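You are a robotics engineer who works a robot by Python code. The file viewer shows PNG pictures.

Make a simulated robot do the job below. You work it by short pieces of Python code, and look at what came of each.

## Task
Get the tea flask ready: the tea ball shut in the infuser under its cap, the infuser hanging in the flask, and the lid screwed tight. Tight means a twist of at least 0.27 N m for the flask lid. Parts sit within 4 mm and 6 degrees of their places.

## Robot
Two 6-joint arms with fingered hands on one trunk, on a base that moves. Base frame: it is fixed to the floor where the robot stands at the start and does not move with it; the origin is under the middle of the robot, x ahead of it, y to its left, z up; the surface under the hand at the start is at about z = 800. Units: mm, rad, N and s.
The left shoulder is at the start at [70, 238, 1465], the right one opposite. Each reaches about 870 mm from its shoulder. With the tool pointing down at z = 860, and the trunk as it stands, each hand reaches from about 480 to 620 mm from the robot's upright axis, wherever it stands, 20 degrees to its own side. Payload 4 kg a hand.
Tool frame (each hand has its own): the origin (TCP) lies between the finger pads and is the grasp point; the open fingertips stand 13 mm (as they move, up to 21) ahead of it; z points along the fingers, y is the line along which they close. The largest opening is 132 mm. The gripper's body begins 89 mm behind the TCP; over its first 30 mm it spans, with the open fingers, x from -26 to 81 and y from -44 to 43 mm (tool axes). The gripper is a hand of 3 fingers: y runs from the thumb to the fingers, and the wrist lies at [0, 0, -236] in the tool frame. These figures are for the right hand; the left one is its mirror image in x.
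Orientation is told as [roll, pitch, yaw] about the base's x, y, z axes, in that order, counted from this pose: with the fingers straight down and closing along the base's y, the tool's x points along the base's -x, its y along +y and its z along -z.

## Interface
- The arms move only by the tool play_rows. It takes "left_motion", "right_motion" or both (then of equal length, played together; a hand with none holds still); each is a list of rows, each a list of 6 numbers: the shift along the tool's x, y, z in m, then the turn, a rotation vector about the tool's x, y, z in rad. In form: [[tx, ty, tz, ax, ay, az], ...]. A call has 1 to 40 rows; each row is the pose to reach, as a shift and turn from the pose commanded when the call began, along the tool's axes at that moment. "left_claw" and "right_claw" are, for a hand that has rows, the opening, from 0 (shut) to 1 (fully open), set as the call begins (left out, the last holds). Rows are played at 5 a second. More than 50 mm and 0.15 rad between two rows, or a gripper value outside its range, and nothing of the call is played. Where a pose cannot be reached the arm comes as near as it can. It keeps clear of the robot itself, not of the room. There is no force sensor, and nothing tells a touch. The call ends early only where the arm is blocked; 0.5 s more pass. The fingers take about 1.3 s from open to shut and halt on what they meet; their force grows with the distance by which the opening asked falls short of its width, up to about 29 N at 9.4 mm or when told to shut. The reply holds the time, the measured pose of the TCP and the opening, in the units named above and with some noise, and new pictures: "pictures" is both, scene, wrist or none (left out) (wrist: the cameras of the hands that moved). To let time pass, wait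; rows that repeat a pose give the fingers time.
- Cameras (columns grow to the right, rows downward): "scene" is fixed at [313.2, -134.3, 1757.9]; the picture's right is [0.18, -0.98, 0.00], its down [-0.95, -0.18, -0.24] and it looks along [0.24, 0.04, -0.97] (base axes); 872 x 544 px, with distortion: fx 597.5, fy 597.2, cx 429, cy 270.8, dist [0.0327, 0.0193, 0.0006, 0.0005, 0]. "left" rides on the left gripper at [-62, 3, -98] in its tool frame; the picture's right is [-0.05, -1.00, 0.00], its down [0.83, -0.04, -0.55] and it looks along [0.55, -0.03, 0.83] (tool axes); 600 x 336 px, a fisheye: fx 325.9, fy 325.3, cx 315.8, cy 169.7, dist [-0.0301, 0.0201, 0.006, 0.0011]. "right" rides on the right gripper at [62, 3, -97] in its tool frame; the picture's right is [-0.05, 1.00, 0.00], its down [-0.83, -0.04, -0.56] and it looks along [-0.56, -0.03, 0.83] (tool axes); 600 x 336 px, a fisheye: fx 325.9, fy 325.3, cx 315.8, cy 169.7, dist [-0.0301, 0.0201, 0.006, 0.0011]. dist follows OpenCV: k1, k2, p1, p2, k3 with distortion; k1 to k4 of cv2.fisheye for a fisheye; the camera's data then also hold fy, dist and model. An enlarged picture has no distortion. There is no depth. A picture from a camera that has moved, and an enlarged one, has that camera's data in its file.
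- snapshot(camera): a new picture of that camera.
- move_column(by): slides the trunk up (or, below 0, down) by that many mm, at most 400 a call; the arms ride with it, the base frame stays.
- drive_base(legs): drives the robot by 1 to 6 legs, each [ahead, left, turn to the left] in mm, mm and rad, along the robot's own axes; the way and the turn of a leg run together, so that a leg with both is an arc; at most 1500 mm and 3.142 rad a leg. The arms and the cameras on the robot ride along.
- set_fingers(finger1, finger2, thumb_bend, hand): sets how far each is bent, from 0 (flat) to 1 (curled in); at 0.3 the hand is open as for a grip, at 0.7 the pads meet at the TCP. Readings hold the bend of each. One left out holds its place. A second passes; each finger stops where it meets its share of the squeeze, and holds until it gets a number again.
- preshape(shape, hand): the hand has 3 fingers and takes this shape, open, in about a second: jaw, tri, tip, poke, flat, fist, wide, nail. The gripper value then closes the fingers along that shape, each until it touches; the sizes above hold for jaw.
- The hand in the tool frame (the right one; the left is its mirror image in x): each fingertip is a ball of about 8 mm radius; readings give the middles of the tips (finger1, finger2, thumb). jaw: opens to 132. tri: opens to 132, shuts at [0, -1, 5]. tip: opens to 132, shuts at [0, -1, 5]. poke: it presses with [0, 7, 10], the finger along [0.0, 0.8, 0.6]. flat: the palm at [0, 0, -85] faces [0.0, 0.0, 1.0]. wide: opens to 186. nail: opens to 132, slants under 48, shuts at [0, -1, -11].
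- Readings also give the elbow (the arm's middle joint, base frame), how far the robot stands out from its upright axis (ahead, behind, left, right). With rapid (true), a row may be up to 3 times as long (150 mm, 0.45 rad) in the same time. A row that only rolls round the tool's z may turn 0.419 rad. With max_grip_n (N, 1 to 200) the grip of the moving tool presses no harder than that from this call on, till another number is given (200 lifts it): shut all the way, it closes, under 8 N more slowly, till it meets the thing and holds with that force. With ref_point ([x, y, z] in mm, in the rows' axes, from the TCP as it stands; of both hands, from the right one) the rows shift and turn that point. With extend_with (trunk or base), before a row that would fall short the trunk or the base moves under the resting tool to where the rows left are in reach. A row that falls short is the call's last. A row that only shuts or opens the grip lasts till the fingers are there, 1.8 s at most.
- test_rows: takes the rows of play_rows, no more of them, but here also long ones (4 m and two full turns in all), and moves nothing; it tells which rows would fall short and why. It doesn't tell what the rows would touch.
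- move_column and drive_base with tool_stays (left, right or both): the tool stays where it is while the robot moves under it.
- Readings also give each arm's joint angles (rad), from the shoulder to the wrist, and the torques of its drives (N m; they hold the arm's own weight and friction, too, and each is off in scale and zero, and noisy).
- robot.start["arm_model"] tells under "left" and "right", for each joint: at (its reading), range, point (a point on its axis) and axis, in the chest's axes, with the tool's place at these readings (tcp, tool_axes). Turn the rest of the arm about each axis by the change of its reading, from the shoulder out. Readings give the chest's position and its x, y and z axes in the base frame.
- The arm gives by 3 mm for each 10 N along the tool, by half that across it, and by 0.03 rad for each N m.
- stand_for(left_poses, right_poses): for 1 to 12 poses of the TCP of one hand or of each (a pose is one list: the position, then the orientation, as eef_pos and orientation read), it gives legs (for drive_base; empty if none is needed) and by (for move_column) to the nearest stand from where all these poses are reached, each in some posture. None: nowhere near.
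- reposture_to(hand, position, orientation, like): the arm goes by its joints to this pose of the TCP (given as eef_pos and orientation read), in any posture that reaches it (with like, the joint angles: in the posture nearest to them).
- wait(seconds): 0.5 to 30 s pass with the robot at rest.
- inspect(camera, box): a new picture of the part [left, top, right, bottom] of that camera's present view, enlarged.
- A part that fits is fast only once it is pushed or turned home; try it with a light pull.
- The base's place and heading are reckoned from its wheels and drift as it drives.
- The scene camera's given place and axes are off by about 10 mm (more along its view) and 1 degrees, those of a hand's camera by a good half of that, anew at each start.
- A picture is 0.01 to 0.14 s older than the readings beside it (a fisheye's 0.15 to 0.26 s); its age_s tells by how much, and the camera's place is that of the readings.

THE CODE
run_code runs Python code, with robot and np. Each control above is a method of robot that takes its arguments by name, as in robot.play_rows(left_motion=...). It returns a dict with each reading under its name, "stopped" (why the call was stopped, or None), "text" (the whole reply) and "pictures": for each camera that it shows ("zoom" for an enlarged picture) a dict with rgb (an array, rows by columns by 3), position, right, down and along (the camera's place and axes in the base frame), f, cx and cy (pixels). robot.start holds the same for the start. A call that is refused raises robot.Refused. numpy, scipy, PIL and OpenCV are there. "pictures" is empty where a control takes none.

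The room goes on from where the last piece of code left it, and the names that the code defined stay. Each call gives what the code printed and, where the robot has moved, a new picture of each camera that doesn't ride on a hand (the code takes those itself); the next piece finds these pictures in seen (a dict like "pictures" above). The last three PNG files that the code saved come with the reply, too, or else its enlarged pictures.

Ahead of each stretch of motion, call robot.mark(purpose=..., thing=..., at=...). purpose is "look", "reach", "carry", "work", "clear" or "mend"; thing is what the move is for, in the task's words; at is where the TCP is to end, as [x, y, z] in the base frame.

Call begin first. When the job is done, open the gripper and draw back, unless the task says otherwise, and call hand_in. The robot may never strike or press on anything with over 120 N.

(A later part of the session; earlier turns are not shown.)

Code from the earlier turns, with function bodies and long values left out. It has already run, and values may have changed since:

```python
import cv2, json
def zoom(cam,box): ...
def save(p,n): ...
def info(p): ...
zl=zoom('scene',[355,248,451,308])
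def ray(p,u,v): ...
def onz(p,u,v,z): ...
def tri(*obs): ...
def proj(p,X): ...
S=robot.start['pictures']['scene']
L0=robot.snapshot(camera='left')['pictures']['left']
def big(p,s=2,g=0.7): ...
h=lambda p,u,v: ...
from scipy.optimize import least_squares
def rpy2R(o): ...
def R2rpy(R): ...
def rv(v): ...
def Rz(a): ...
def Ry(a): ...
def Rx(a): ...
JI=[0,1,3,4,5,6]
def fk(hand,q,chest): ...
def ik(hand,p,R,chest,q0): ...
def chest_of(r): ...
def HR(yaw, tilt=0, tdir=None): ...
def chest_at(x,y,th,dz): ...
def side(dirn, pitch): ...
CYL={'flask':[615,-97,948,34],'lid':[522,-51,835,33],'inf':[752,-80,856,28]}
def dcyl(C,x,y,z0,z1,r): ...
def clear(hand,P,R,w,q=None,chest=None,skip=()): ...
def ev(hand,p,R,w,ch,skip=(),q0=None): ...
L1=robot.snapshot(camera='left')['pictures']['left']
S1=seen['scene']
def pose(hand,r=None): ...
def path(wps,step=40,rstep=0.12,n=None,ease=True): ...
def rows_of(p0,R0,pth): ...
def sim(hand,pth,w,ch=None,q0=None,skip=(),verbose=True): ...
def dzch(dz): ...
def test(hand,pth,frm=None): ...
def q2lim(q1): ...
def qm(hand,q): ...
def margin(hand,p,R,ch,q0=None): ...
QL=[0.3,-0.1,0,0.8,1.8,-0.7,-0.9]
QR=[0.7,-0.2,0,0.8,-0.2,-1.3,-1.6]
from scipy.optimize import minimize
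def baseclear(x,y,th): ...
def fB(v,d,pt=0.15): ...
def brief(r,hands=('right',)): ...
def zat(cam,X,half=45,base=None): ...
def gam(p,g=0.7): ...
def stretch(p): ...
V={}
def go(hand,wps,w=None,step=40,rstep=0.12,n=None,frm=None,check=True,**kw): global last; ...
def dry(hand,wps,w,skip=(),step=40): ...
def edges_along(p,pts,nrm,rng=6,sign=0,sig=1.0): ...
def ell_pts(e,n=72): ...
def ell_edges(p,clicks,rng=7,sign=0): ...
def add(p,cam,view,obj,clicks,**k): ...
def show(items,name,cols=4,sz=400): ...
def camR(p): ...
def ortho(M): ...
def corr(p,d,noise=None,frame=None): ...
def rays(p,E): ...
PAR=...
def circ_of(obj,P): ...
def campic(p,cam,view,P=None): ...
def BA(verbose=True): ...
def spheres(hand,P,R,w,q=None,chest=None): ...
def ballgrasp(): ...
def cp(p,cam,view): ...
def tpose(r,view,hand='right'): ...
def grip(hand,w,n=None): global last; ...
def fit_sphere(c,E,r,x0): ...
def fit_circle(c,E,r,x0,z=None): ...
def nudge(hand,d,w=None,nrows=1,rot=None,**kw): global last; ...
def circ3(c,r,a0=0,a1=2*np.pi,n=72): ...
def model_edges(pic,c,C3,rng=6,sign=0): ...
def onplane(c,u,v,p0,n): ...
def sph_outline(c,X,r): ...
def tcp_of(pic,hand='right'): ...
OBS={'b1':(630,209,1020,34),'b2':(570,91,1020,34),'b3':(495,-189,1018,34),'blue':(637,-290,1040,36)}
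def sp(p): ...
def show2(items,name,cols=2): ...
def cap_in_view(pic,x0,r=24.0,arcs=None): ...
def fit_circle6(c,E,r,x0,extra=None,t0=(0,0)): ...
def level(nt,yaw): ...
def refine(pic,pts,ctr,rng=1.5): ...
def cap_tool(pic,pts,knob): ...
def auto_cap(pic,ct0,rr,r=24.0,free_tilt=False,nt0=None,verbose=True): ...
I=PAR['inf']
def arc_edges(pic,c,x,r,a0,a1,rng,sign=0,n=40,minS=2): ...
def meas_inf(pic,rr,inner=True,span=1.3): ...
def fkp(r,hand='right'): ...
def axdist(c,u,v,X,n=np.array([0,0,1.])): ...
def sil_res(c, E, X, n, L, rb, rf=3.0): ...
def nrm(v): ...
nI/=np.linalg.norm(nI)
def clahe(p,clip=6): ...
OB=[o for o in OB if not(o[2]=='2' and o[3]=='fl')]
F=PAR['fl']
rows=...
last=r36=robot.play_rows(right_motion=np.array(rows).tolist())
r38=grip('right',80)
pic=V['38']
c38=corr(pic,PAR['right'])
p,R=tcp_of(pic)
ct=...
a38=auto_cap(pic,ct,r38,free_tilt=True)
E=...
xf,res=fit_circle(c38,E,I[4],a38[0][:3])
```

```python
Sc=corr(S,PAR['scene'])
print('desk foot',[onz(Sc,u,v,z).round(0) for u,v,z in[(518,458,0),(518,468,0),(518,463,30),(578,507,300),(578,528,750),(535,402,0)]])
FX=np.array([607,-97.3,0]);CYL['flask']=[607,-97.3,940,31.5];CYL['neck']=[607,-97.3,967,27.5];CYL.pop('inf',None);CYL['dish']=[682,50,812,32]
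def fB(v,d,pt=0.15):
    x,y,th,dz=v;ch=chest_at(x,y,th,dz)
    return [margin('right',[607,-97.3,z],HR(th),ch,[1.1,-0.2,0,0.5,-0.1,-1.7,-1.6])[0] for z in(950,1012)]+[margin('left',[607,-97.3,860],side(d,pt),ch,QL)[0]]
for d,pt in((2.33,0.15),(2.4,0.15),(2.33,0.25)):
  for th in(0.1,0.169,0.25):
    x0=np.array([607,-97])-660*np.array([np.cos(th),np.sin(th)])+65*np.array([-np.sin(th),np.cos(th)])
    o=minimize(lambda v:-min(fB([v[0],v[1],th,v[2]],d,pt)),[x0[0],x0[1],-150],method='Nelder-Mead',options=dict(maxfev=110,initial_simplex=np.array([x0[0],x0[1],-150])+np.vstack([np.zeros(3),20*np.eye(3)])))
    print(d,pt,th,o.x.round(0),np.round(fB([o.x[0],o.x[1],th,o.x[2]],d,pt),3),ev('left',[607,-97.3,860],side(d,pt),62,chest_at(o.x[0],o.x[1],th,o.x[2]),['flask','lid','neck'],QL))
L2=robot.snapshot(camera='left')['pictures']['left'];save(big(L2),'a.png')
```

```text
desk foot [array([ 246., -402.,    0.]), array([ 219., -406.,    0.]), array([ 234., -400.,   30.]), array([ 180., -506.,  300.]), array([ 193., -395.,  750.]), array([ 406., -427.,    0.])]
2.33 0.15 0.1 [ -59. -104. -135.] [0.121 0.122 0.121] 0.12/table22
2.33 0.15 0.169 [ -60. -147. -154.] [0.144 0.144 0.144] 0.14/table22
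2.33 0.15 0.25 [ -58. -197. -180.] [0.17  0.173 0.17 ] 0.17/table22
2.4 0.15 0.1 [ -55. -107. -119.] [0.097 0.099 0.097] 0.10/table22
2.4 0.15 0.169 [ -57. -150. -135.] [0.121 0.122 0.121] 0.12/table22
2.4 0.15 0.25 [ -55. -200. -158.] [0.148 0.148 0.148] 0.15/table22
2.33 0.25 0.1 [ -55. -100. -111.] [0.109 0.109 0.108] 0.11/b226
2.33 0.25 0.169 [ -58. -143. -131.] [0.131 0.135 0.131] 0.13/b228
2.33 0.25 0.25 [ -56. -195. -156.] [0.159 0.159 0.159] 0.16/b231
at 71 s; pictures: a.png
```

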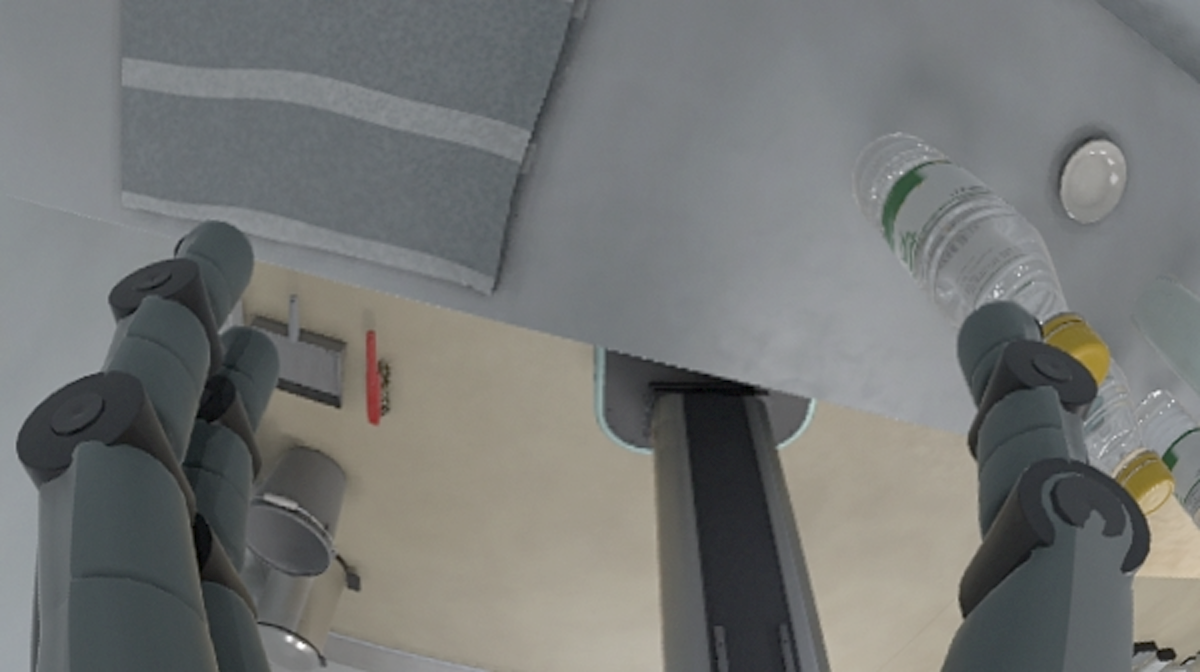

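```python
B_=(-58,-145,0.169,-142);chB=chest_at(*B_)
fp=np.array([[250,205,0],[250,-205,0],[-240,-205,0],[-240,205,0],[250,205,0]],float)
fp=np.vstack([np.linspace(fp[i],fp[i+1],20) for i in range(4)])@Rz(B_[2]).T+[B_[0],B_[1],0]
ims=[]
for pic in(L0,L1,L2):
    im=np.ascontiguousarray(big(pic,2))
    for u,v in proj(pic,fp): cv2.circle(im,(int(u*2),int(v*2)),2,(255,0,0),-1)
    ims.append(im[200:,500:])
save(np.vstack(ims),'a.png')
HOLD=(np.array([607,-97.3,862.]),side(2.33,0.2))
WAIT=(np.array([465,15,905.]),side(2.2,0.2))
mid=(np.array([535,-40,880.]),side(2.27,0.2))
q0=margin('left',*WAIT,chB,[-0.3,-0.1,0,1.6,1.6,-0.9,-0.5])[1]
q=q0.copy()
for p,R in [WAIT]+path([WAIT,mid,HOLD],step=25):
    q,e=ik('left',p,R,chB,q);d=clear('left',p,R,92,q,chB,['lid']);ks=sorted(d,key=d.get)[:3];print(p.round(),q[JI].round(2),round(e,1),np.round(qm('left',q)[0],2),[(k,d[k]) for k in ks])
```

```text
[465.  15. 905.] [ 0.08  0.1   1.4   1.48 -1.12  0.01] 0.0 0.51 [('b2', 29), ('table', 85), ('flask', 127)]
[471.  10. 903.] [ 0.1   0.08  1.38  1.47 -1.11 -0.  ] 0.0 0.48 [('b2', 26), ('table', 82), ('flask', 120)]
[484.   0. 898.] [ 0.13  0.05  1.33  1.45 -1.09 -0.02] 0.0 0.41 [('b2', 18), ('table', 77), ('flask', 106)]
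[501. -13. 891.] [ 0.17  0.    1.26  1.42 -1.06 -0.05] 0.0 0.33 [('b2', 11), ('table', 71), ('flask', 86)]
[518. -27. 885.] [ 0.21 -0.04  1.18  1.4  -1.02 -0.08] 0.0 0.25 [('b2', 11), ('table', 65), ('flask', 68)]
[535. -40. 880.] [ 0.26 -0.07  1.09  1.4  -0.98 -0.12] 0.0 0.18 [('b2', 16), ('flask', 50), ('neck', 54)]
[553. -54. 875.] [ 0.32 -0.1   0.99  1.4  -0.94 -0.17] 0.0 0.12 [('b2', 23), ('flask', 34), ('neck', 38)]
[570. -68. 870.] [ 0.39 -0.13  0.87  1.43 -0.9  -0.23] 0.0 0.1 [('flask', 20), ('neck', 24), ('b2', 25)]
[588. -82. 866.] [ 0.47 -0.16  0.73  1.47 -0.85 -0.31] 0.0 0.1 [('flask', 13), ('neck', 17), ('b2', 25)]
[601. -92. 863.] [ 0.55 -0.17  0.58  1.54 -0.81 -0.41] 0.0 0.11 [('flask', 13), ('neck', 17), ('b2', 28)]
[607. -97. 862.] [ 0.59 -0.18  0.49  1.59 -0.8  -0.47] 0.0 0.12 [('flask', 14), ('neck', 18), ('b2', 30)]
at 71 s; pictures: a.png
```

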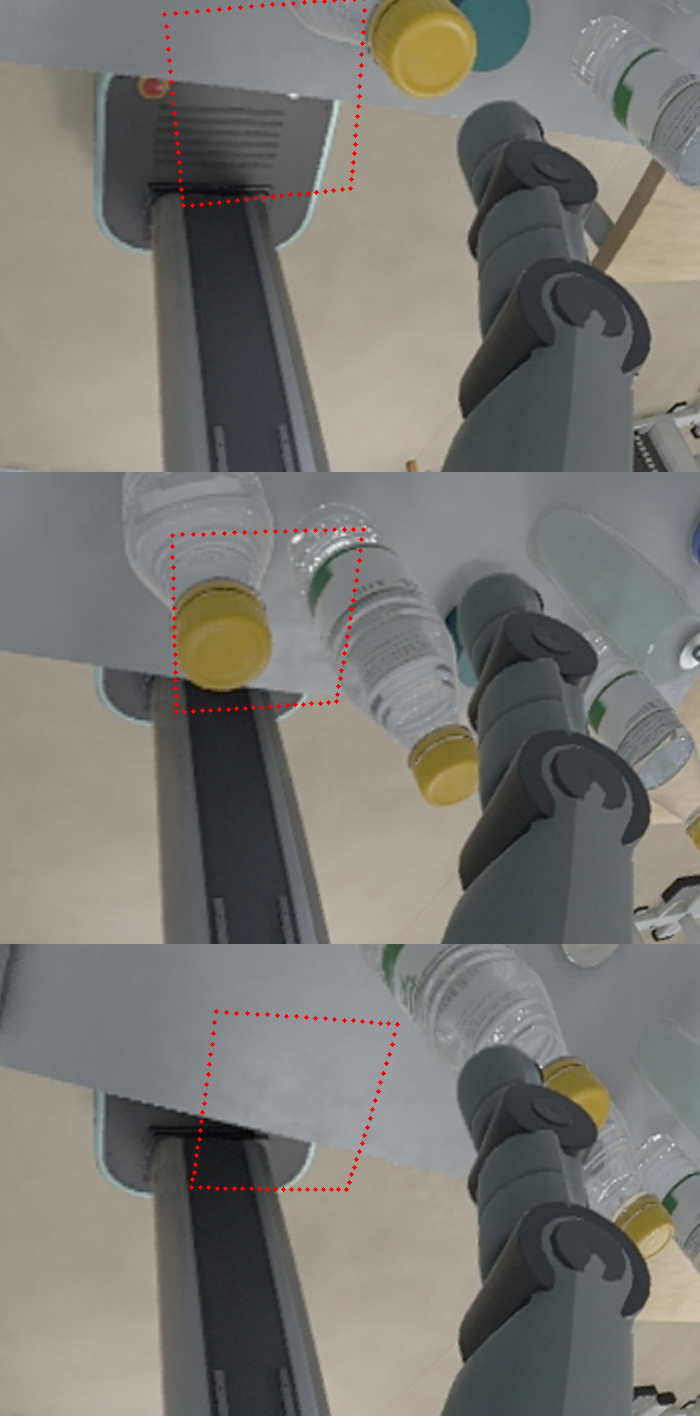

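```python
def fB(v,d=2.35,pt=0.2):
    x,y,th,dz=v;ch=chest_at(x,y,th,dz)
    return [margin('right',[607,-97.3,z],HR(th),ch,[1.1,-0.2,0,0.5,-0.1,-1.7,-1.6])[0] for z in(955,1012)]+[margin('left',[607,-97.3,847],side(d,pt),ch,QL)[0]]
o=minimize(lambda v:-min(fB([v[0],v[1],0.169,v[2]])),[-58,-145,-150],method='Nelder-Mead',options=dict(maxfev=110,initial_simplex=np.array([-58,-145,-150])+np.vstack([np.zeros(3),15*np.eye(3)])))
print(o.x.round(),np.round(fB([o.x[0],o.x[1],0.169,o.x[2]]),3))
B_=(round(o.x[0]),round(o.x[1]),0.169,round(o.x[2]));chB=chest_at(*B_)
shift=np.array([113.1-B_[0],105.1-B_[1],-B_[3]]);print(shift)
WAIT=(np.array([440,25,950.]),side(2.25,0.2))
pL,RL=pose('left');pR,RR_=pose('right')
pl=path([(pL,RL),([640,385,1105],HR(-0.35,0.65)),(WAIT[0]+shift,WAIT[1])],rstep=0.14)
sim('left',pl,92)
csl=corr(zl,PAR['scene']);LID=onz(csl,422.5,254.5,832);print(LID)
CYL['lid']=[LID[0],LID[1],832,33]
Rl=HR(0.1)
pr=path([(pR,RR_),([600,-95,995],Rx(0.06)@HR(0.14)),([545,-68,985],Rx(0.05)@HR(0.1)),(LID+[0,-2,100],Rx(0.02)@Rl),(LID+[0,0,42],Rl)],n=len(pl))
sim('right',pr+[(LID+[0,0,-8],Rl)],88)
print(robot.test_rows(left_motion=rows_of(pL,RL,pl),right_motion=rows_of(pR,RR_,pr))['text']);print(test('right',pr+[(LID+[0,0,-8],Rl)]))
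```

```text
[ -60. -150. -153.] [0.14 0.14 0.14]
[173.1 255.1 153. ]
0 [ 657  388 1092] [ 0.62 -0.12  1.38 -0.1  -1.97  1.57] err 0.0 [('wall', 117), ('b1', 122)]
1 [ 655  388 1094] [ 0.56 -0.11  1.49 -0.07 -1.94  1.51] err 0.0 [('b1', 122), ('wall', 126)]
2 [ 653  388 1098] [ 0.49 -0.1   1.61 -0.02 -1.89  1.43] err 0.0 [('b1', 123), ('wall', 140)]
3 [ 650  387 1100] [ 0.42 -0.07  1.71  0.05 -1.83  1.36] err 0.0 [('b1', 124), ('wall', 154)]
4 [ 647  387 1103] [ 0.34 -0.04  1.8   0.13 -1.76  1.3 ] err 0.0 [('b1', 124), ('wall', 169)]
5 [ 644  386 1104] [ 0.27  0.01  1.87  0.24 -1.66  1.24] err 0.0 [('b1', 124), ('wall', 179)]
6 [ 641  385 1105] [ 0.2   0.07  1.92  0.35 -1.55  1.18] err 0.0 [('b1', 124), ('wall', 179)]
7 [ 637  383 1105] [ 0.14  0.15  1.94  0.52 -1.43  1.13] err 0.0 [('b1', 124), ('wall', 178)]
8 [ 634  375 1105] [ 0.09  0.22  1.93  0.69 -1.31  1.06] err 0.0 [('b1', 121), ('wall', 178)]
9 [ 630  362 1105] [ 0.05  0.25  1.91  0.85 -1.2   0.95] err 0.0 [('b1', 114), ('wall', 178)]
10 [ 626  346 1105] [ 0.01  0.26  1.88  1.   -1.11  0.81] err 0.0 [('b1', 107), ('wall', 177)]
11 [ 622  326 1104] [-0.01  0.25  1.84  1.16 -1.06  0.63] err 0.0 [('b1', 98), ('wall', 177)]
12 [ 618  305 1104] [-0.02  0.22  1.78  1.31 -1.05  0.44] err 0.0 [('b1', 91), ('b2', 167)]
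13 [ 615  288 1103] [-0.02  0.18  1.72  1.41 -1.06  0.3 ] err 0.0 [('b1', 87), ('b2', 154)]
14 [ 613  280 1103] [-0.02  0.17  1.7   1.45 -1.08  0.23] err 0.0 [('b1', 86), ('b2', 147)]
[517.10798464 -51.96387121 832.        ]
0 [607 -99 970] [ 0.13  0.21  1.69  0.3  -1.81 -1.5 ] err 0.0 [('neck', 16), ('flask', 22)]
1 [605 -98 983] [ 0.13  0.21  1.73  0.3  -1.85 -1.49] err 0.0 [('neck', 17), ('flask', 31)]
2 [598 -94 995] [ 0.12  0.2   1.79  0.27 -1.89 -1.48] err 0.0 [('neck', 20), ('flask', 41)]
3 [584 -87 993] [ 0.08  0.17  1.84  0.24 -1.9  -1.46] err 0.0 [('neck', 16), ('flask', 39)]
4 [569 -80 991] [ 0.04  0.14  1.88  0.2  -1.91 -1.46] err 0.0 [('neck', 17), ('flask', 37)]
5 [554 -73 988] [-0.    0.1   1.92  0.16 -1.91 -1.45] err 0.0 [('neck', 21), ('flask', 38)]
6 [541 -66 982] [-0.04  0.06  1.95  0.12 -1.9  -1.46] err 0.0 [('neck', 29), ('flask', 39)]
7 [531 -61 971] [-0.08  0.03  1.95  0.07 -1.87 -1.48] err 0.0 [('neck', 37), ('flask', 39)]
8 [523 -57 956] [-0.11 -0.    1.94  0.03 -1.82 -1.5 ] err 0.0 [('b3', 38), ('flask', 41)]
9 [518 -55 941] [-0.13 -0.02  1.91  0.   -1.77 -1.51] err 0.0 [('b3', 34), ('flask', 43)]
10 [517 -54 925] [-0.13 -0.03  1.86 -0.02 -1.72 -1.51] err 0.0 [('b3', 34), ('flask', 43)]
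11 [517 -53 908] [-0.13 -0.04  1.81 -0.03 -1.67 -1.51] err 0.0 [('b3', 35), ('flask', 41)]
12 [517 -52 892] [-0.13 -0.04  1.76 -0.04 -1.62 -1.51] err 0.0 [('b3', 35), ('flask', 41)]
13 [517 -52 880] [-0.13 -0.04  1.71 -0.04 -1.58 -1.51] err 0.0 [('b3', 36), ('lid', 38)]
14 [517 -52 874] [-0.13 -0.05  1.69 -0.04 -1.57 -1.51] err 0.0 [('lid', 33), ('b3', 36)]
15 [517 -52 824] [-0.1  -0.04  1.51 -0.04 -1.41 -1.5 ] err 0.0 [('lid', 10), ('table', 12)]
every row is in reach
left fingertips at the last pose, as now bent (base frame): [[673.0, 322.0, 1115.0], [670.0, 326.0, 1091.0], [556.0, 231.0, 1103.0]]
right fingertips at the last pose, as now bent (base frame): [[501.0, -6.0, 869.0], [525.0, -4.0, 868.0], [523.0, -100.0, 870.0]]
every row is in reach
at 71 s; pictures: scene
```

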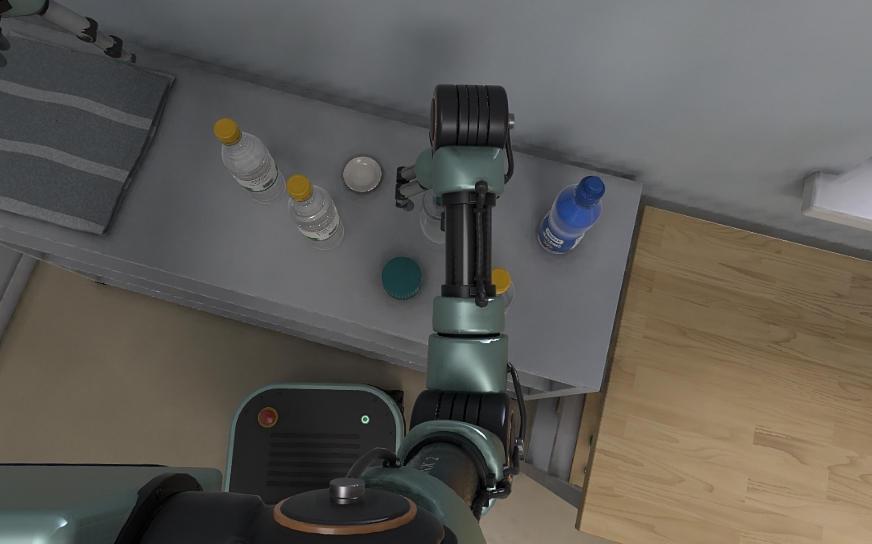

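```python
robot.mark(purpose='reach',thing='flask lid',at=(LID+[0,0,-8]).tolist())
last=r39=robot.play_rows(left_motion=rows_of(pL,RL,pl),right_motion=rows_of(pR,RR_,pr),left_claw=92/132,right_claw=90/132);brief(last,('right','left'))
R39=robot.snapshot(camera='right')['pictures']['right'];L39=robot.snapshot(camera='left')['pictures']['left']
V['39lid']=zat('right',LID-[0,0,10],48,R39)
V['39fl']=zat('right',[607,-97,900],60,R39)
save(np.vstack([big(R39),big(L39)]),'a.png');save(np.hstack([gam(V['39lid'],.5),stretch(V['39fl'])]),'b.png')
```

```text
t 75.2 stopped None base [113.1, 105.1, 0.169] chest [112.2, 107.4, 1463.9]
right [516.8, -51.0, 875.2] [0.003, 0.002, 0.103] w 89.2 q [-0.133, -0.042, 0.0, 1.698, -0.04, -1.567, -1.511] tq [4.37, -1.1, -0.03, 6.45, 0.15, -0.17, 0.04] tips [[12.4, 53.1, 5.1], [-12.2, 53.4, 6.4], [-0.3, -54.2, 4.6]] bend [0.43, 0.43, 0.44]
left [611.1, 281.4, 1104.6] [0.001, -1.371, -0.889] w 90.7 q [-0.033, 0.168, 0.0, 1.71, 1.452, -1.07, 0.23] tq [6.53, 2.6, -0.24, 6.84, 0.9, 0.35, 0.0] tips [[-11.7, 53.7, 4.3], [12.4, 53.9, 4.4], [0.9, -54.8, 3.9]] bend [0.42, 0.42, 0.43]
at 75 s; pictures: scene, a.png, b.png
```

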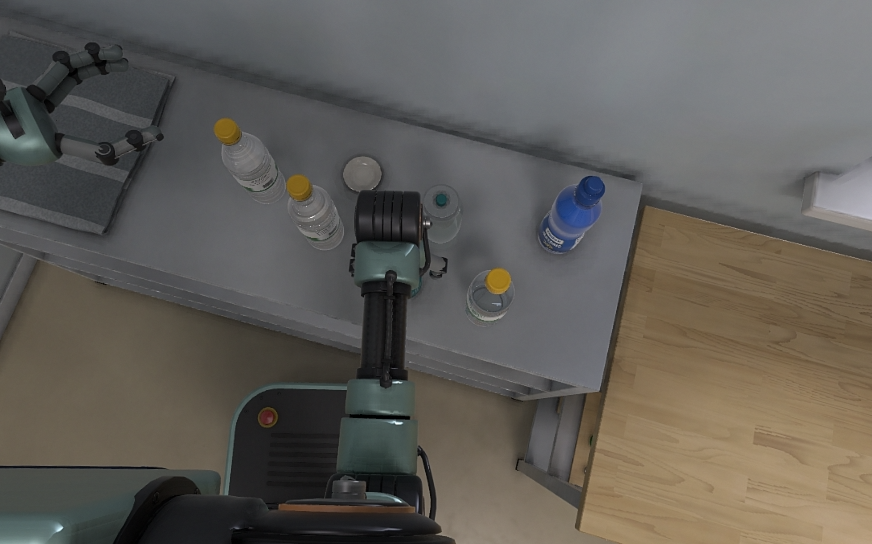

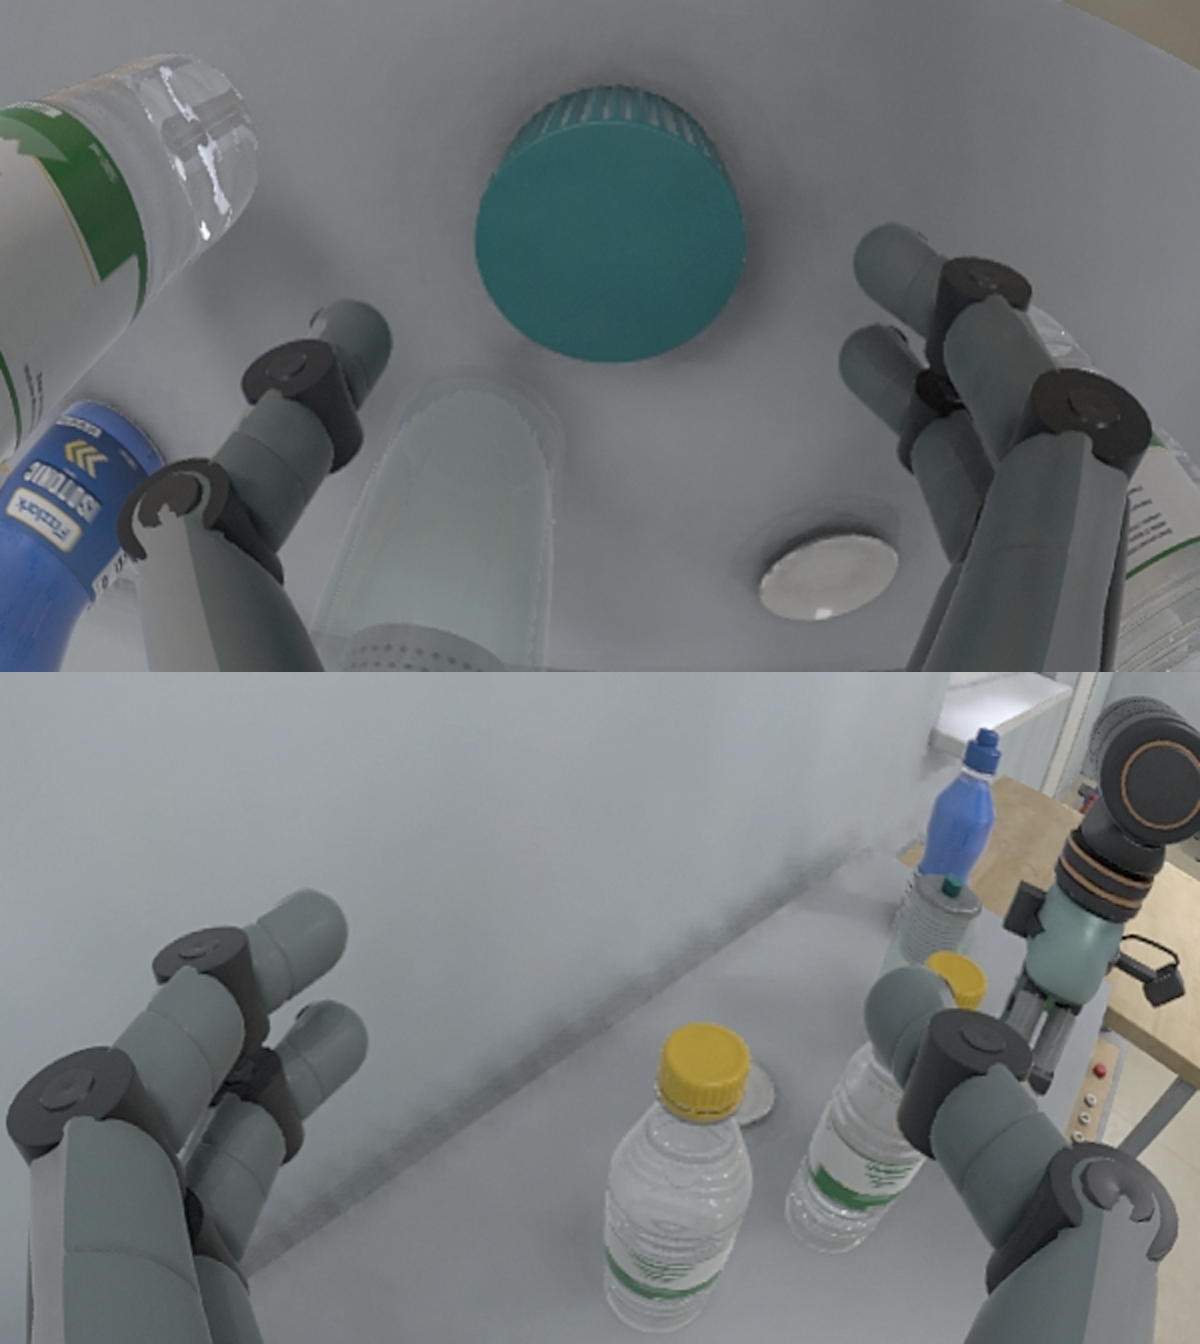

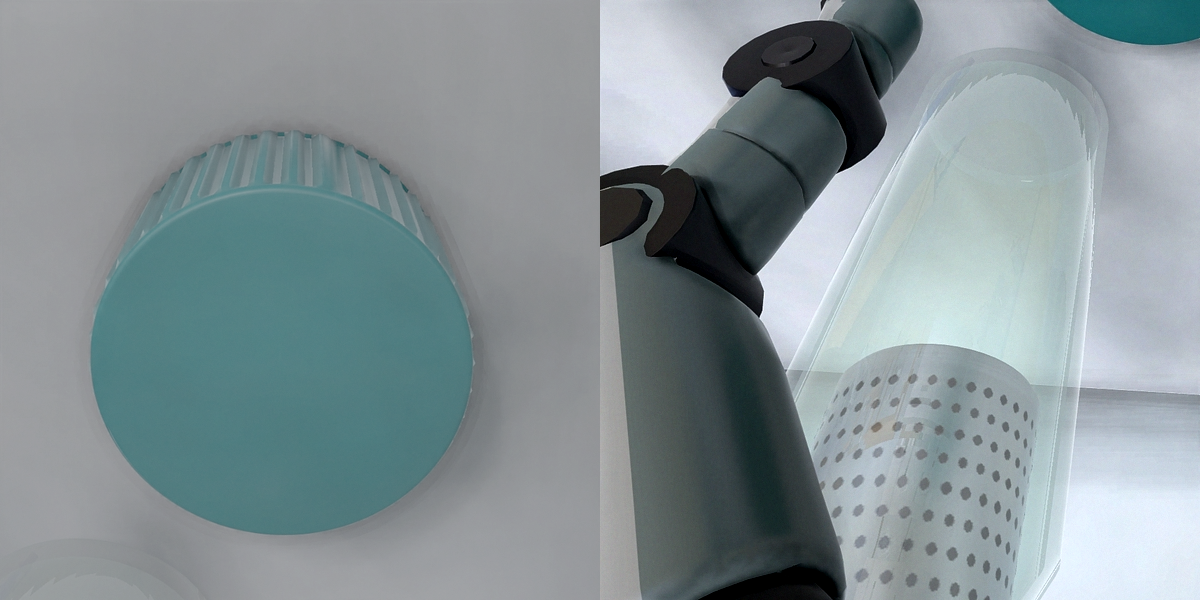

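```python
pic=V['39lid']
El=ell_edges(pic,[(91,355),(110,420),(180,505),(283,535),(390,497),(455,425),(472,350),(100,300),(460,295)],rng=2)
El=El[El[:,1]>300]
E2=refine(pic,[(140,236),(200,198),(280,184),(350,195),(420,237)],(282,360),2)
OB.append((pic,'right','39','lid',np.vstack([El,E2])))
add(zl,'scene','s','lid',[(241,258),(422,79),(605,258),(420,431),(295,135),(550,378)],rng=3);PAR['lid']=np.array([517,-52,835,32.])
BA(False)
LD=PAR['lid'];c39=cp(pic,'right','39');p,R=tcp_of(pic)
for uv in[(285,131),(220,143),(350,146)]:
    o,d=ray(c39,*uv);t=least_squares(lambda t:np.hypot(*(o+t[0]*d-LD[:3])[:2])-LD[3]-0.6,[150]).x[0];print('bottom',(o+t*d).round(1))
show2([(sp(pic),proj(c39,circ3(LD,LD[3]))),(sp(zl),proj(cp(zl,'scene','s'),circ3(LD,LD[3])))],'a.png')
Sn=corr(S1,PAR['scene'])
print('b2 cap',tri((Sn,298.3,185.3),(corr(L39,PAR['left']),478,152)),'b1',tri((Sn,226.5,129.5),(corr(L39,PAR['left']),353,190)))
```

```text
right [ 1.4 -2.7 -3.5  1.8  6.2  1.8] +- [0.5 0.5 0.9 1.7 1.9 2.1]
left [-0. -0.  0. -0. -0.  0.] +- [4. 4. 4. 9. 9. 9.]
scene [  1.7  -5.3   4.8 -10.3  -2.   -7.7] +- [4.  3.  2.3 3.1 4.1 2.2]
inf [742.2 -78.8 859.6  20.4  27.2] +- [0.8 0.6 0.9 0.1 0.1]
dish [684.6  46.1 812.5  32. ] +- [0.8 0.8 1.2 0.1]
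ball [684.6  46.1 817.1  11.9] +- [0.8 0.8 1.3 0.1]
n2 [ 0.3  3.6  0.8  3.1 -1.5  1.5] +- [0.9 0.9 0.9 2.5 2.9 2.1]
n3 [ 0.7 -0.5 -0.7 -0.6  0.4 -0.2] +- [0.5 0.5 0.5 1.6 1.6 1.5]
n4 [-1.1 -0.4  1.5  0.3  0.2 -0.2] +- [0.5 0.5 0.4 1.6 1.7 1.5]
n9 [ 0.3 -0.4 -0.7 -0.   0.5 -0.2] +- [0.4 0.5 0.5 1.9 1.9 2. ]
fl [607.  -97.5 952.7  27. ] +- [0.7 0.7 1.4 0.2]
n10 [-1.5 -0.3 -0.4 -0.9 -0.  -0. ] +- [0.5 0.5 0.6 1.7 1.7 1.9]
cap [ 519.8 -349.6  808.9   24. ] +- [1.  0.8 1.7 0.2]
knob [ 519.7 -349.5  820.4] +- [1.1 0.8 2. ]
n11 [-0.1  0.  -1.1  0.4  0.9  0.3] +- [0.7 0.7 0.5 1.5 1.5 1.5]
n0 [ 0.   0.   0.2  0.1 -0.1  0. ] +- [0.8 0.8 0.8 2.  2.  2. ]
f0 [ 0.   1.4 -0.3] +- [2.3 1.4 7.3]
n21 [ 0.3  0.8  0.1  0.7 -0.3  0.4] +- [0.5 0.5 0.5 1.9 1.9 2. ]
n35 [ 1.2 -0.2  1.  -0.2 -1.6 -0.2] +- [0.5 0.6 0.7 1.9 1.9 2. ]
lid [515.5 -52.7 839.4  31.4] +- [0.8 0.7 1.9 0.3]
n39 [ 0.1  0.4  0.1  0.3 -0.   0.1] +- [0.6 0.5 0.8 1.9 1.9 2. ]
bottom [483.5 -53.9 806.1]
bottom [486.1 -65.4 806.1]
bottom [485.2 -42.4 807.1]
b2 cap (array([ 572.2,   90.4, 1011. ]), [1.1, 1.1]) b1 (array([ 633.4,  204.8, 1008.8]), [0.1, 0.1])
at 75 s; pictures: a.png
```

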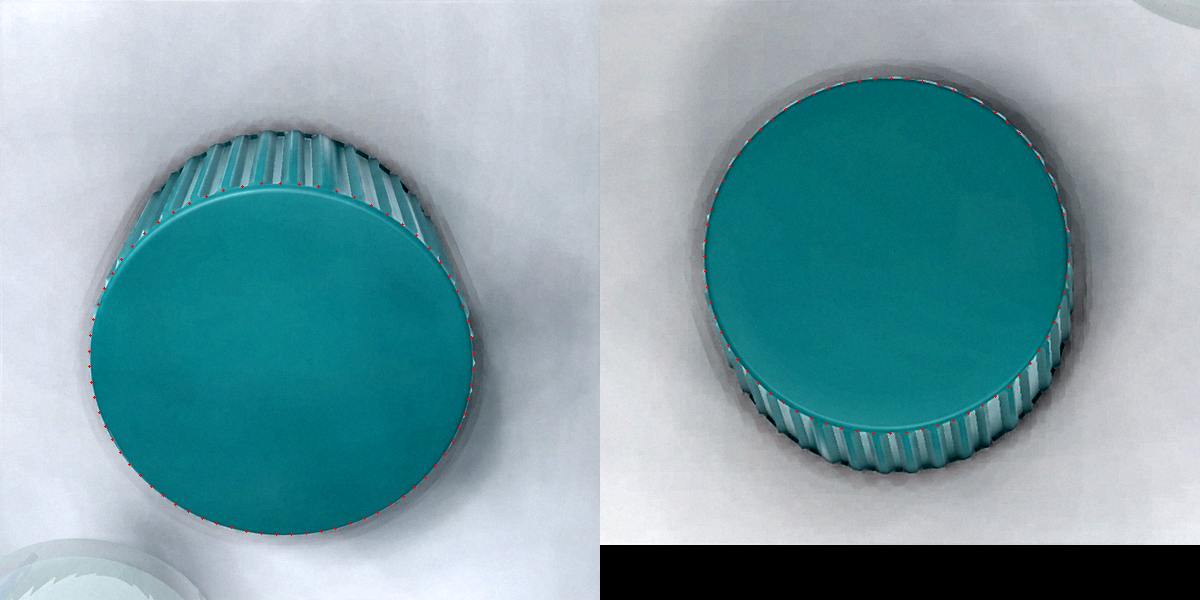

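```python
OBS['b2']=(571,91,1015,34);OBS['b1']=(632,206,1015,34)
Gl=np.array([LD[0],LD[1],829.0])-Rl@[0,0.3,0]
robot.mark(purpose='reach',thing='flask lid',at=Gl.tolist())
go('right',[(Gl,Rl)],step=18,frm=tpose(r39,'39'))
last=r40=robot.play_rows(right_motion=[[0]*6]*3,right_claw=0,max_grip_n=12);brief(last)
V['40']=zat('right',LD[:3]-[0,0,8],50)
save(gam(V['40'],.5),'a.png')
```

```text
t 76.7 stopped None base [113.1, 105.1, 0.169] chest [112.2, 107.3, 1463.9]
right [515.3, -54.1, 828.4] [0.003, 0.002, 0.103] w 89.2 q [-0.112, -0.03, 0.0, 1.529, -0.028, -1.419, -1.506] tq [4.92, -1.62, -0.16, 5.43, 0.02, 0.0, 0.04] tips [[12.4, 53.1, 5.1], [-12.2, 53.4, 6.4], [-0.3, -54.2, 4.6]] bend [0.43, 0.43, 0.44]
t 79.0 stopped None base [113.1, 105.1, 0.169] chest [112.2, 107.3, 1463.9]
right [516.3, -53.5, 827.4] [0.003, 0.002, 0.103] w 54.9 q [-0.112, -0.03, 0.0, 1.527, -0.028, -1.415, -1.506] tq [5.13, -1.23, -0.15, 5.9, 0.02, -0.06, 0.05] tips [[12.1, 33.7, 5.2], [-12.0, 34.2, 4.7], [0.2, -38.3, 3.6]] bend [0.55, 0.54, 0.52]
at 79 s; pictures: scene, a.png
```

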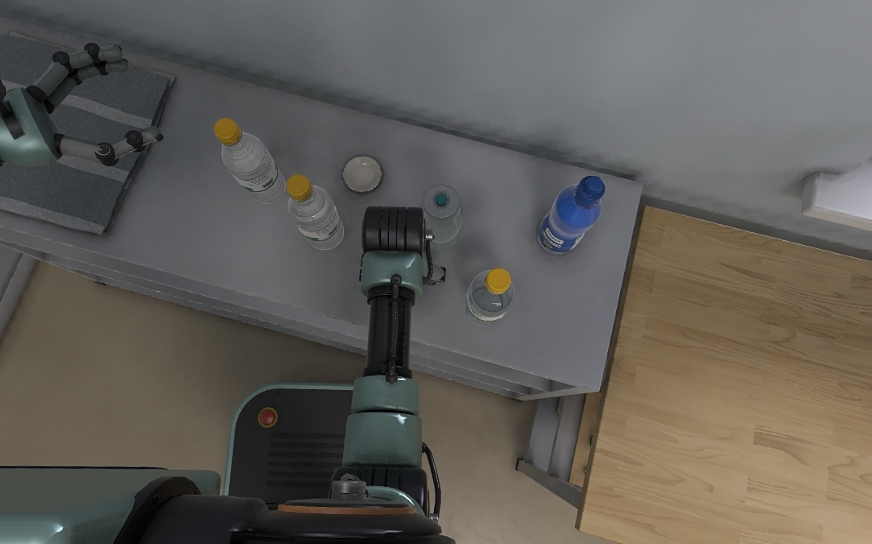

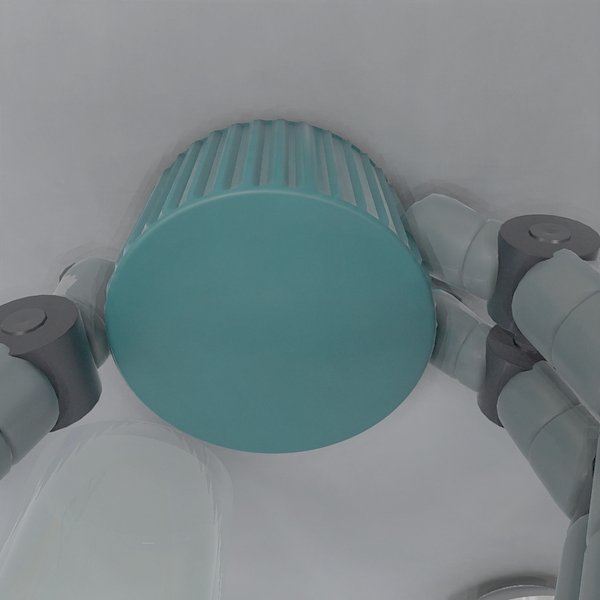

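```python
HOV=(np.array([595,-100,1030.]),HR(1.0,0.22,0.35))
p,R=pose('right')
wp=[(p+[0,0,60],Rl),([520,-55,960],Rx(0.03)@HR(0.3,0.03)),([545,-70,1020],HR(0.6,0.12,0.5)),HOV]
dry('right',wp,55,skip=['lid'])
q=margin('right',*HOV,chest_of(last),QR)[1]
for t in np.linspace(0,1,7):
    ch=chest_at(113+(B_[0]-113)*t,105+(B_[1]-105)*t,0.169,0);q,e=ik('right',*HOV,ch,q);print('drive',t.round(2),q[JI].round(2),round(e,1),qm('right',q))
for dz in(-50,-100,-153):
    ch=chest_at(B_[0],B_[1],0.169,dz);q,e=ik('right',*HOV,ch,q);print('col',dz,q[JI].round(2),round(e,1),qm('right',q))
for yw in(1.3,1.45,1.55):
  for z in(1015,985,955):
    q2,e=ik('right',np.array([607,-97.3,z]),HR(yw),chB,q);print(yw,z,q2[JI].round(2),round(e,1),qm('right',q2))
```

```text
0 [516 -54 840] [-0.11 -0.03  1.56 -0.03 -1.46 -1.51] err 0.0 [('table', 28), ('flask', 32)]
1 [516 -54 868] [-0.12 -0.03  1.66 -0.03 -1.54 -1.51] err 0.0 [('neck', 36), ('b3', 40)]
2 [517 -54 905] [-0.13 -0.03  1.79 -0.02 -1.65 -1.56] err 0.0 [('flask', 39), ('b3', 41)]
3 [518 -54 942] [-0.14 -0.02  1.91  0.01 -1.75 -1.65] err 0.0 [('flask', 38), ('neck', 38)]
4 [522 -56 973] [-0.13  0.    2.    0.04 -1.83 -1.74] err 0.0 [('neck', 36), ('flask', 41)]
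5 [530 -61 999] [-0.1   0.03  2.06  0.07 -1.88 -1.83] err 0.0 [('neck', 34), ('flask', 53)]
6 [ 541  -68 1017] [-0.08  0.08  2.09  0.13 -1.91 -1.91] err 0.0 [('neck', 41), ('flask', 65)]
7 [ 552  -74 1023] [-0.06  0.13  2.09  0.17 -1.89 -1.99] err 0.0 [('neck', 44), ('flask', 71)]
8 [ 564  -82 1027] [-0.05  0.17  2.08  0.21 -1.86 -2.08] err 0.0 [('neck', 48), ('flask', 75)]
9 [ 578  -90 1029] [-0.03  0.22  2.06  0.26 -1.83 -2.17] err 0.0 [('neck', 52), ('flask', 77)]
10 [ 590  -97 1030] [-0.02  0.26  2.04  0.3  -1.79 -2.23] err 0.0 [('neck', 49), ('flask', 73)]
11 [ 595 -100 1030] [-0.01  0.28  2.02  0.32 -1.78 -2.27] err 0.0 [('neck', 46), ('flask', 71)]
every row is in reach
drive 0.0 [-0.03  0.28  2.04  0.31 -1.78 -2.26] 0.0 (np.float64(0.22844292596085736), 'q6')
drive 0.17 [ 0.09  0.08  1.93  0.12 -1.81 -2.36] 0.0 (np.float64(0.20081242658843834), 'q6')
drive 0.33 [ 0.19 -0.07  1.8  -0.03 -1.78 -2.4 ] 0.0 (np.float64(0.18583892824079823), 'q2')
drive 0.5 [ 0.3  -0.17  1.65 -0.13 -1.73 -2.4 ] 0.0 (np.float64(-0.022516443628694205), 'q2')
drive 0.67 [ 0.41 -0.24  1.46 -0.2  -1.66 -2.37] 0.0 (np.float64(-0.10613552451182018), 'q2')
drive 0.83 [ 0.55 -0.29  1.23 -0.23 -1.58 -2.3 ] 0.0 (np.float64(-0.12291454618018316), 'q2')
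drive 1.0 [ 0.72 -0.32  0.93 -0.24 -1.46 -2.21] 0.0 (np.float64(-0.07667550366066278), 'q2')
col -50 [ 0.74 -0.34  1.06 -0.25 -1.6  -2.23] 0.0 (np.float64(-0.10476076171966109), 'q2')
col -100 [ 0.78 -0.35  1.14 -0.26 -1.72 -2.24] 0.0 (np.float64(-0.11557278480074751), 'q2')
col -153 [ 0.85 -0.36  1.19 -0.26 -1.84 -2.25] 0.0 (np.float64(-0.10863486276635981), 'q2')
1.3 1015 [ 1.15 -0.3   0.61 -0.12 -1.78 -2.45] 0.0 (np.float64(0.13996108572542598), 'q2')
1.3 985 [ 1.13 -0.3   0.55 -0.12 -1.7  -2.45] 0.0 (np.float64(0.14096538914148493), 'q2')
1.3 955 [ 1.14 -0.29  0.45 -0.12 -1.6  -2.44] 0.0 (np.float64(0.13926144445739466), 'el')
1.45 1015 [ 1.15 -0.3   0.61 -0.12 -1.78 -2.6 ] 0.0 (np.float64(0.13997286298199818), 'q2')
1.45 985 [ 1.13 -0.3   0.55 -0.12 -1.7  -2.6 ] 0.0 (np.float64(0.14098117697380663), 'q2')
1.45 955 [ 1.14 -0.29  0.45 -0.12 -1.6  -2.59] 0.0 (np.float64(0.13924057364263046), 'el')
1.55 1015 [ 1.15 -0.3   0.61 -0.12 -1.78 -2.7 ] 0.0 (np.float64(0.13996783153323422), 'q2')
1.55 985 [ 1.13 -0.3   0.55 -0.12 -1.7  -2.7 ] 0.0 (np.float64(0.140968567488989), 'q2')
1.55 955 [ 1.14 -0.29  0.45 -0.12 -1.6  -2.69] 0.0 (np.float64(0.13924043118847926), 'el')
at 79 s; pictures: scene
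```

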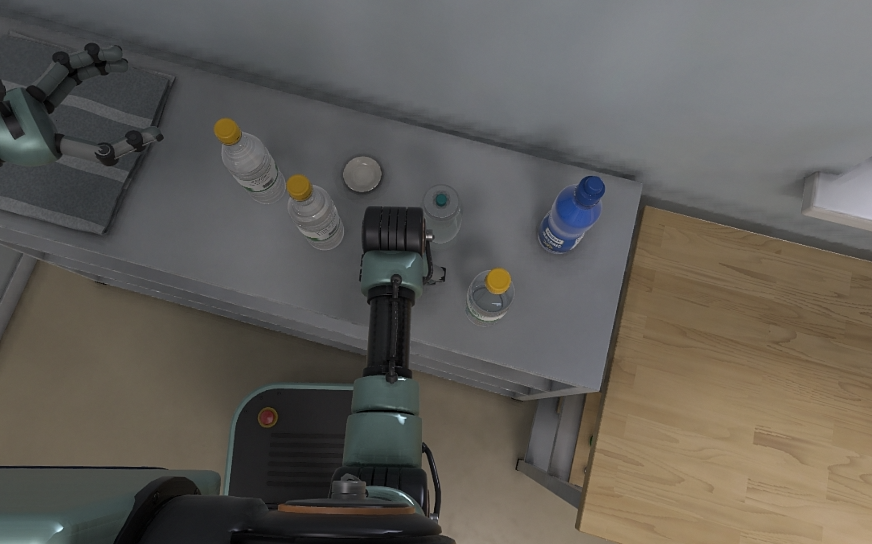

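```python
for HOV in[(np.array([607,-110,1030.]),HR(1.2,0.25,1.1)),(np.array([607,-115,1030.]),HR(1.2,0.28,1.0))]:
    q=margin('right',*HOV,chest_of(last),[0,0.4,0,2,0.4,-1.8,-2.4])[1];out=[]
    for t in np.linspace(0,1,7):
        ch=chest_at(113+(B_[0]-113)*t,105+(B_[1]-105)*t,0.169,0);q,e=ik('right',*HOV,ch,q);out.append((round(float(qm('right',q)[0]),2),qm('right',q)[1],round(float(e),1)))
    for dz in(-50,-100,-153):
        ch=chest_at(B_[0],B_[1],0.169,dz);q,e=ik('right',*HOV,ch,q);out.append((round(float(qm('right',q)[0]),2),qm('right',q)[1],round(float(e),1)))
    print(out,q.round(2),clear('right',*HOV,55,q,ch))
wp=[(p+[0,0,60],Rl),([520,-55,960],Rx(0.03)@HR(0.3,0.03)),([547,-73,1020],HR(0.65,0.14,0.8)),HOV]
dry('right',wp,55,skip=['lid'])
# left hand riding along
PL,RLw=pose('left')
print([min(clear('left',PL-shift*[t,t,0],RLw,92).items(),key=lambda a:a[1]) for t in np.linspace(0,1,9)],clear('left',PL-shift,RLw,92))
```

```text
[(0.27, 'q6', 0.0), (0.21, 'q6', 0.0), (0.2, 'q6', 0.0), (0.24, 'q6', 0.0), (0.22, 'q2', 0.0), (0.17, 'q2', 0.0), (0.18, 'q2', 0.0), (0.16, 'q2', 0.0), (0.15, 'q2', 0.0), (0.16, 'q6', 0.0)] [ 0.92 -0.24  0.    1.1   0.03 -1.85 -2.41] {'b1': 261, 'b2': 147, 'b3': 76, 'blue': 105, 'flask': 73, 'lid': 186, 'neck': 47, 'dish': 247, 'wall': 141, 'table': 214}
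[(0.34, 'q6', 0.0), (0.26, 'q6', 0.0), (0.24, 'q6', 0.0), (0.27, 'q6', 0.0), (0.22, 'q2', 0.0), (0.16, 'q2', 0.0), (0.16, 'q2', 0.0), (0.14, 'q2', 0.0), (0.14, 'q2', 0.0), (0.15, 'q2', 0.0)] [ 0.87 -0.24  0.    1.17  0.02 -1.84 -2.43] {'b1': 265, 'b2': 151, 'b3': 71, 'blue': 102, 'flask': 72, 'lid': 185, 'neck': 46, 'dish': 249, 'wall': 142, 'table': 212}
0 [516 -54 840] [-0.11 -0.03  1.56 -0.03 -1.46 -1.51] err 0.0 [('table', 28), ('flask', 32)]
1 [516 -54 867] [-0.12 -0.03  1.66 -0.03 -1.54 -1.51] err 0.0 [('neck', 36), ('b3', 40)]
2 [517 -54 904] [-0.13 -0.03  1.79 -0.03 -1.65 -1.55] err 0.0 [('flask', 39), ('b3', 41)]
3 [518 -54 940] [-0.14 -0.02  1.9   0.   -1.75 -1.64] err 0.0 [('flask', 38), ('neck', 38)]
4 [522 -56 970] [-0.13  0.01  1.99  0.05 -1.82 -1.73] err 0.0 [('neck', 35), ('flask', 40)]
5 [528 -60 993] [-0.11  0.05  2.05  0.1  -1.87 -1.81] err 0.0 [('neck', 32), ('flask', 48)]
6 [ 538  -67 1011] [-0.08  0.11  2.08  0.19 -1.89 -1.87] err 0.0 [('neck', 36), ('flask', 60)]
7 [ 548  -73 1020] [-0.07  0.18  2.08  0.27 -1.88 -1.94] err 0.0 [('neck', 40), ('flask', 66)]
8 [ 558  -80 1024] [-0.06  0.24  2.07  0.36 -1.85 -2.01] err 0.0 [('neck', 43), ('flask', 70)]
9 [ 568  -88 1026] [-0.04  0.31  2.05  0.44 -1.81 -2.09] err 0.0 [('neck', 46), ('flask', 73)]
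10 [ 580  -96 1028] [-0.03  0.37  2.01  0.53 -1.77 -2.17] err 0.0 [('neck', 48), ('flask', 75)]
11 [ 592 -105 1030] [-0.01  0.43  1.97  0.61 -1.72 -2.27] err 0.0 [('neck', 50), ('flask', 74)]
12 [ 602 -112 1030] [ 0.01  0.47  1.93  0.66 -1.68 -2.36] err 0.0 [('neck', 47), ('flask', 72)]
13 [ 607 -115 1030] [ 0.02  0.49  1.91  0.69 -1.67 -2.4 ] err 0.0 [('neck', 46), ('b3', 71)]
every row is in reach
[('b1', 94), ('b1', 87), ('b1', 74), ('b1', 72), ('b1', 82), ('b2', 83), ('b2', 77), ('b2', 83), ('b2', 100)] {'b1': 157, 'b2': 51, 'b3': 160, 'blue': 322, 'flask': 157, 'lid': 127, 'neck': 159, 'dish': 203, 'wall': 330, 'table': 131}
at 79 s; pictures: scene
```

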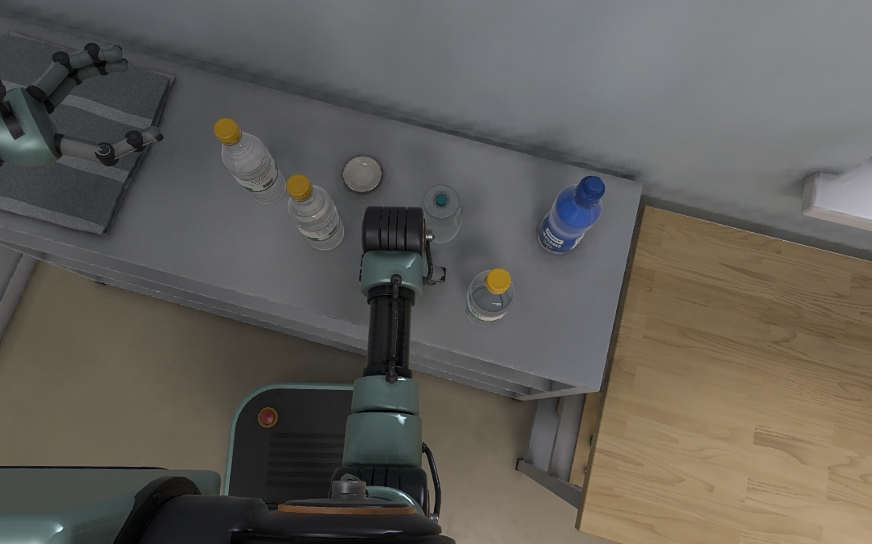

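```python
HOV=(np.array([607,-110,1030.]),HR(1.2,0.25,1.1));wp[-1]=HOV
robot.mark(purpose='carry',thing='flask lid',at=HOV[0].tolist())
r41=go('right',wp,step=34)
p,R=pose('right')
R41=robot.snapshot(camera='right')['pictures']['right']
V['41']=zat('right',p+R@[0,0,5],56,R41)
save(gam(V['41'],.5),'a.png');save(big(R41),'b.png')
```

```text
t 82.4 stopped None base [113.1, 105.1, 0.169] chest [112.9, 106.4, 1463.7]
right [606.5, -110.1, 1031.0] [-0.033, -0.247, 1.204] w 55.0 q [0.037, 0.456, 0.0, 1.923, 0.658, -1.733, -2.398] tq [7.55, 3.85, -0.1, 5.26, 0.08, 0.18, 0.03] tips [[12.1, 33.7, 5.2], [-12.0, 34.2, 4.7], [0.2, -38.3, 3.6]] bend [0.55, 0.54, 0.52]
at 82 s; pictures: scene, a.png, b.png
```

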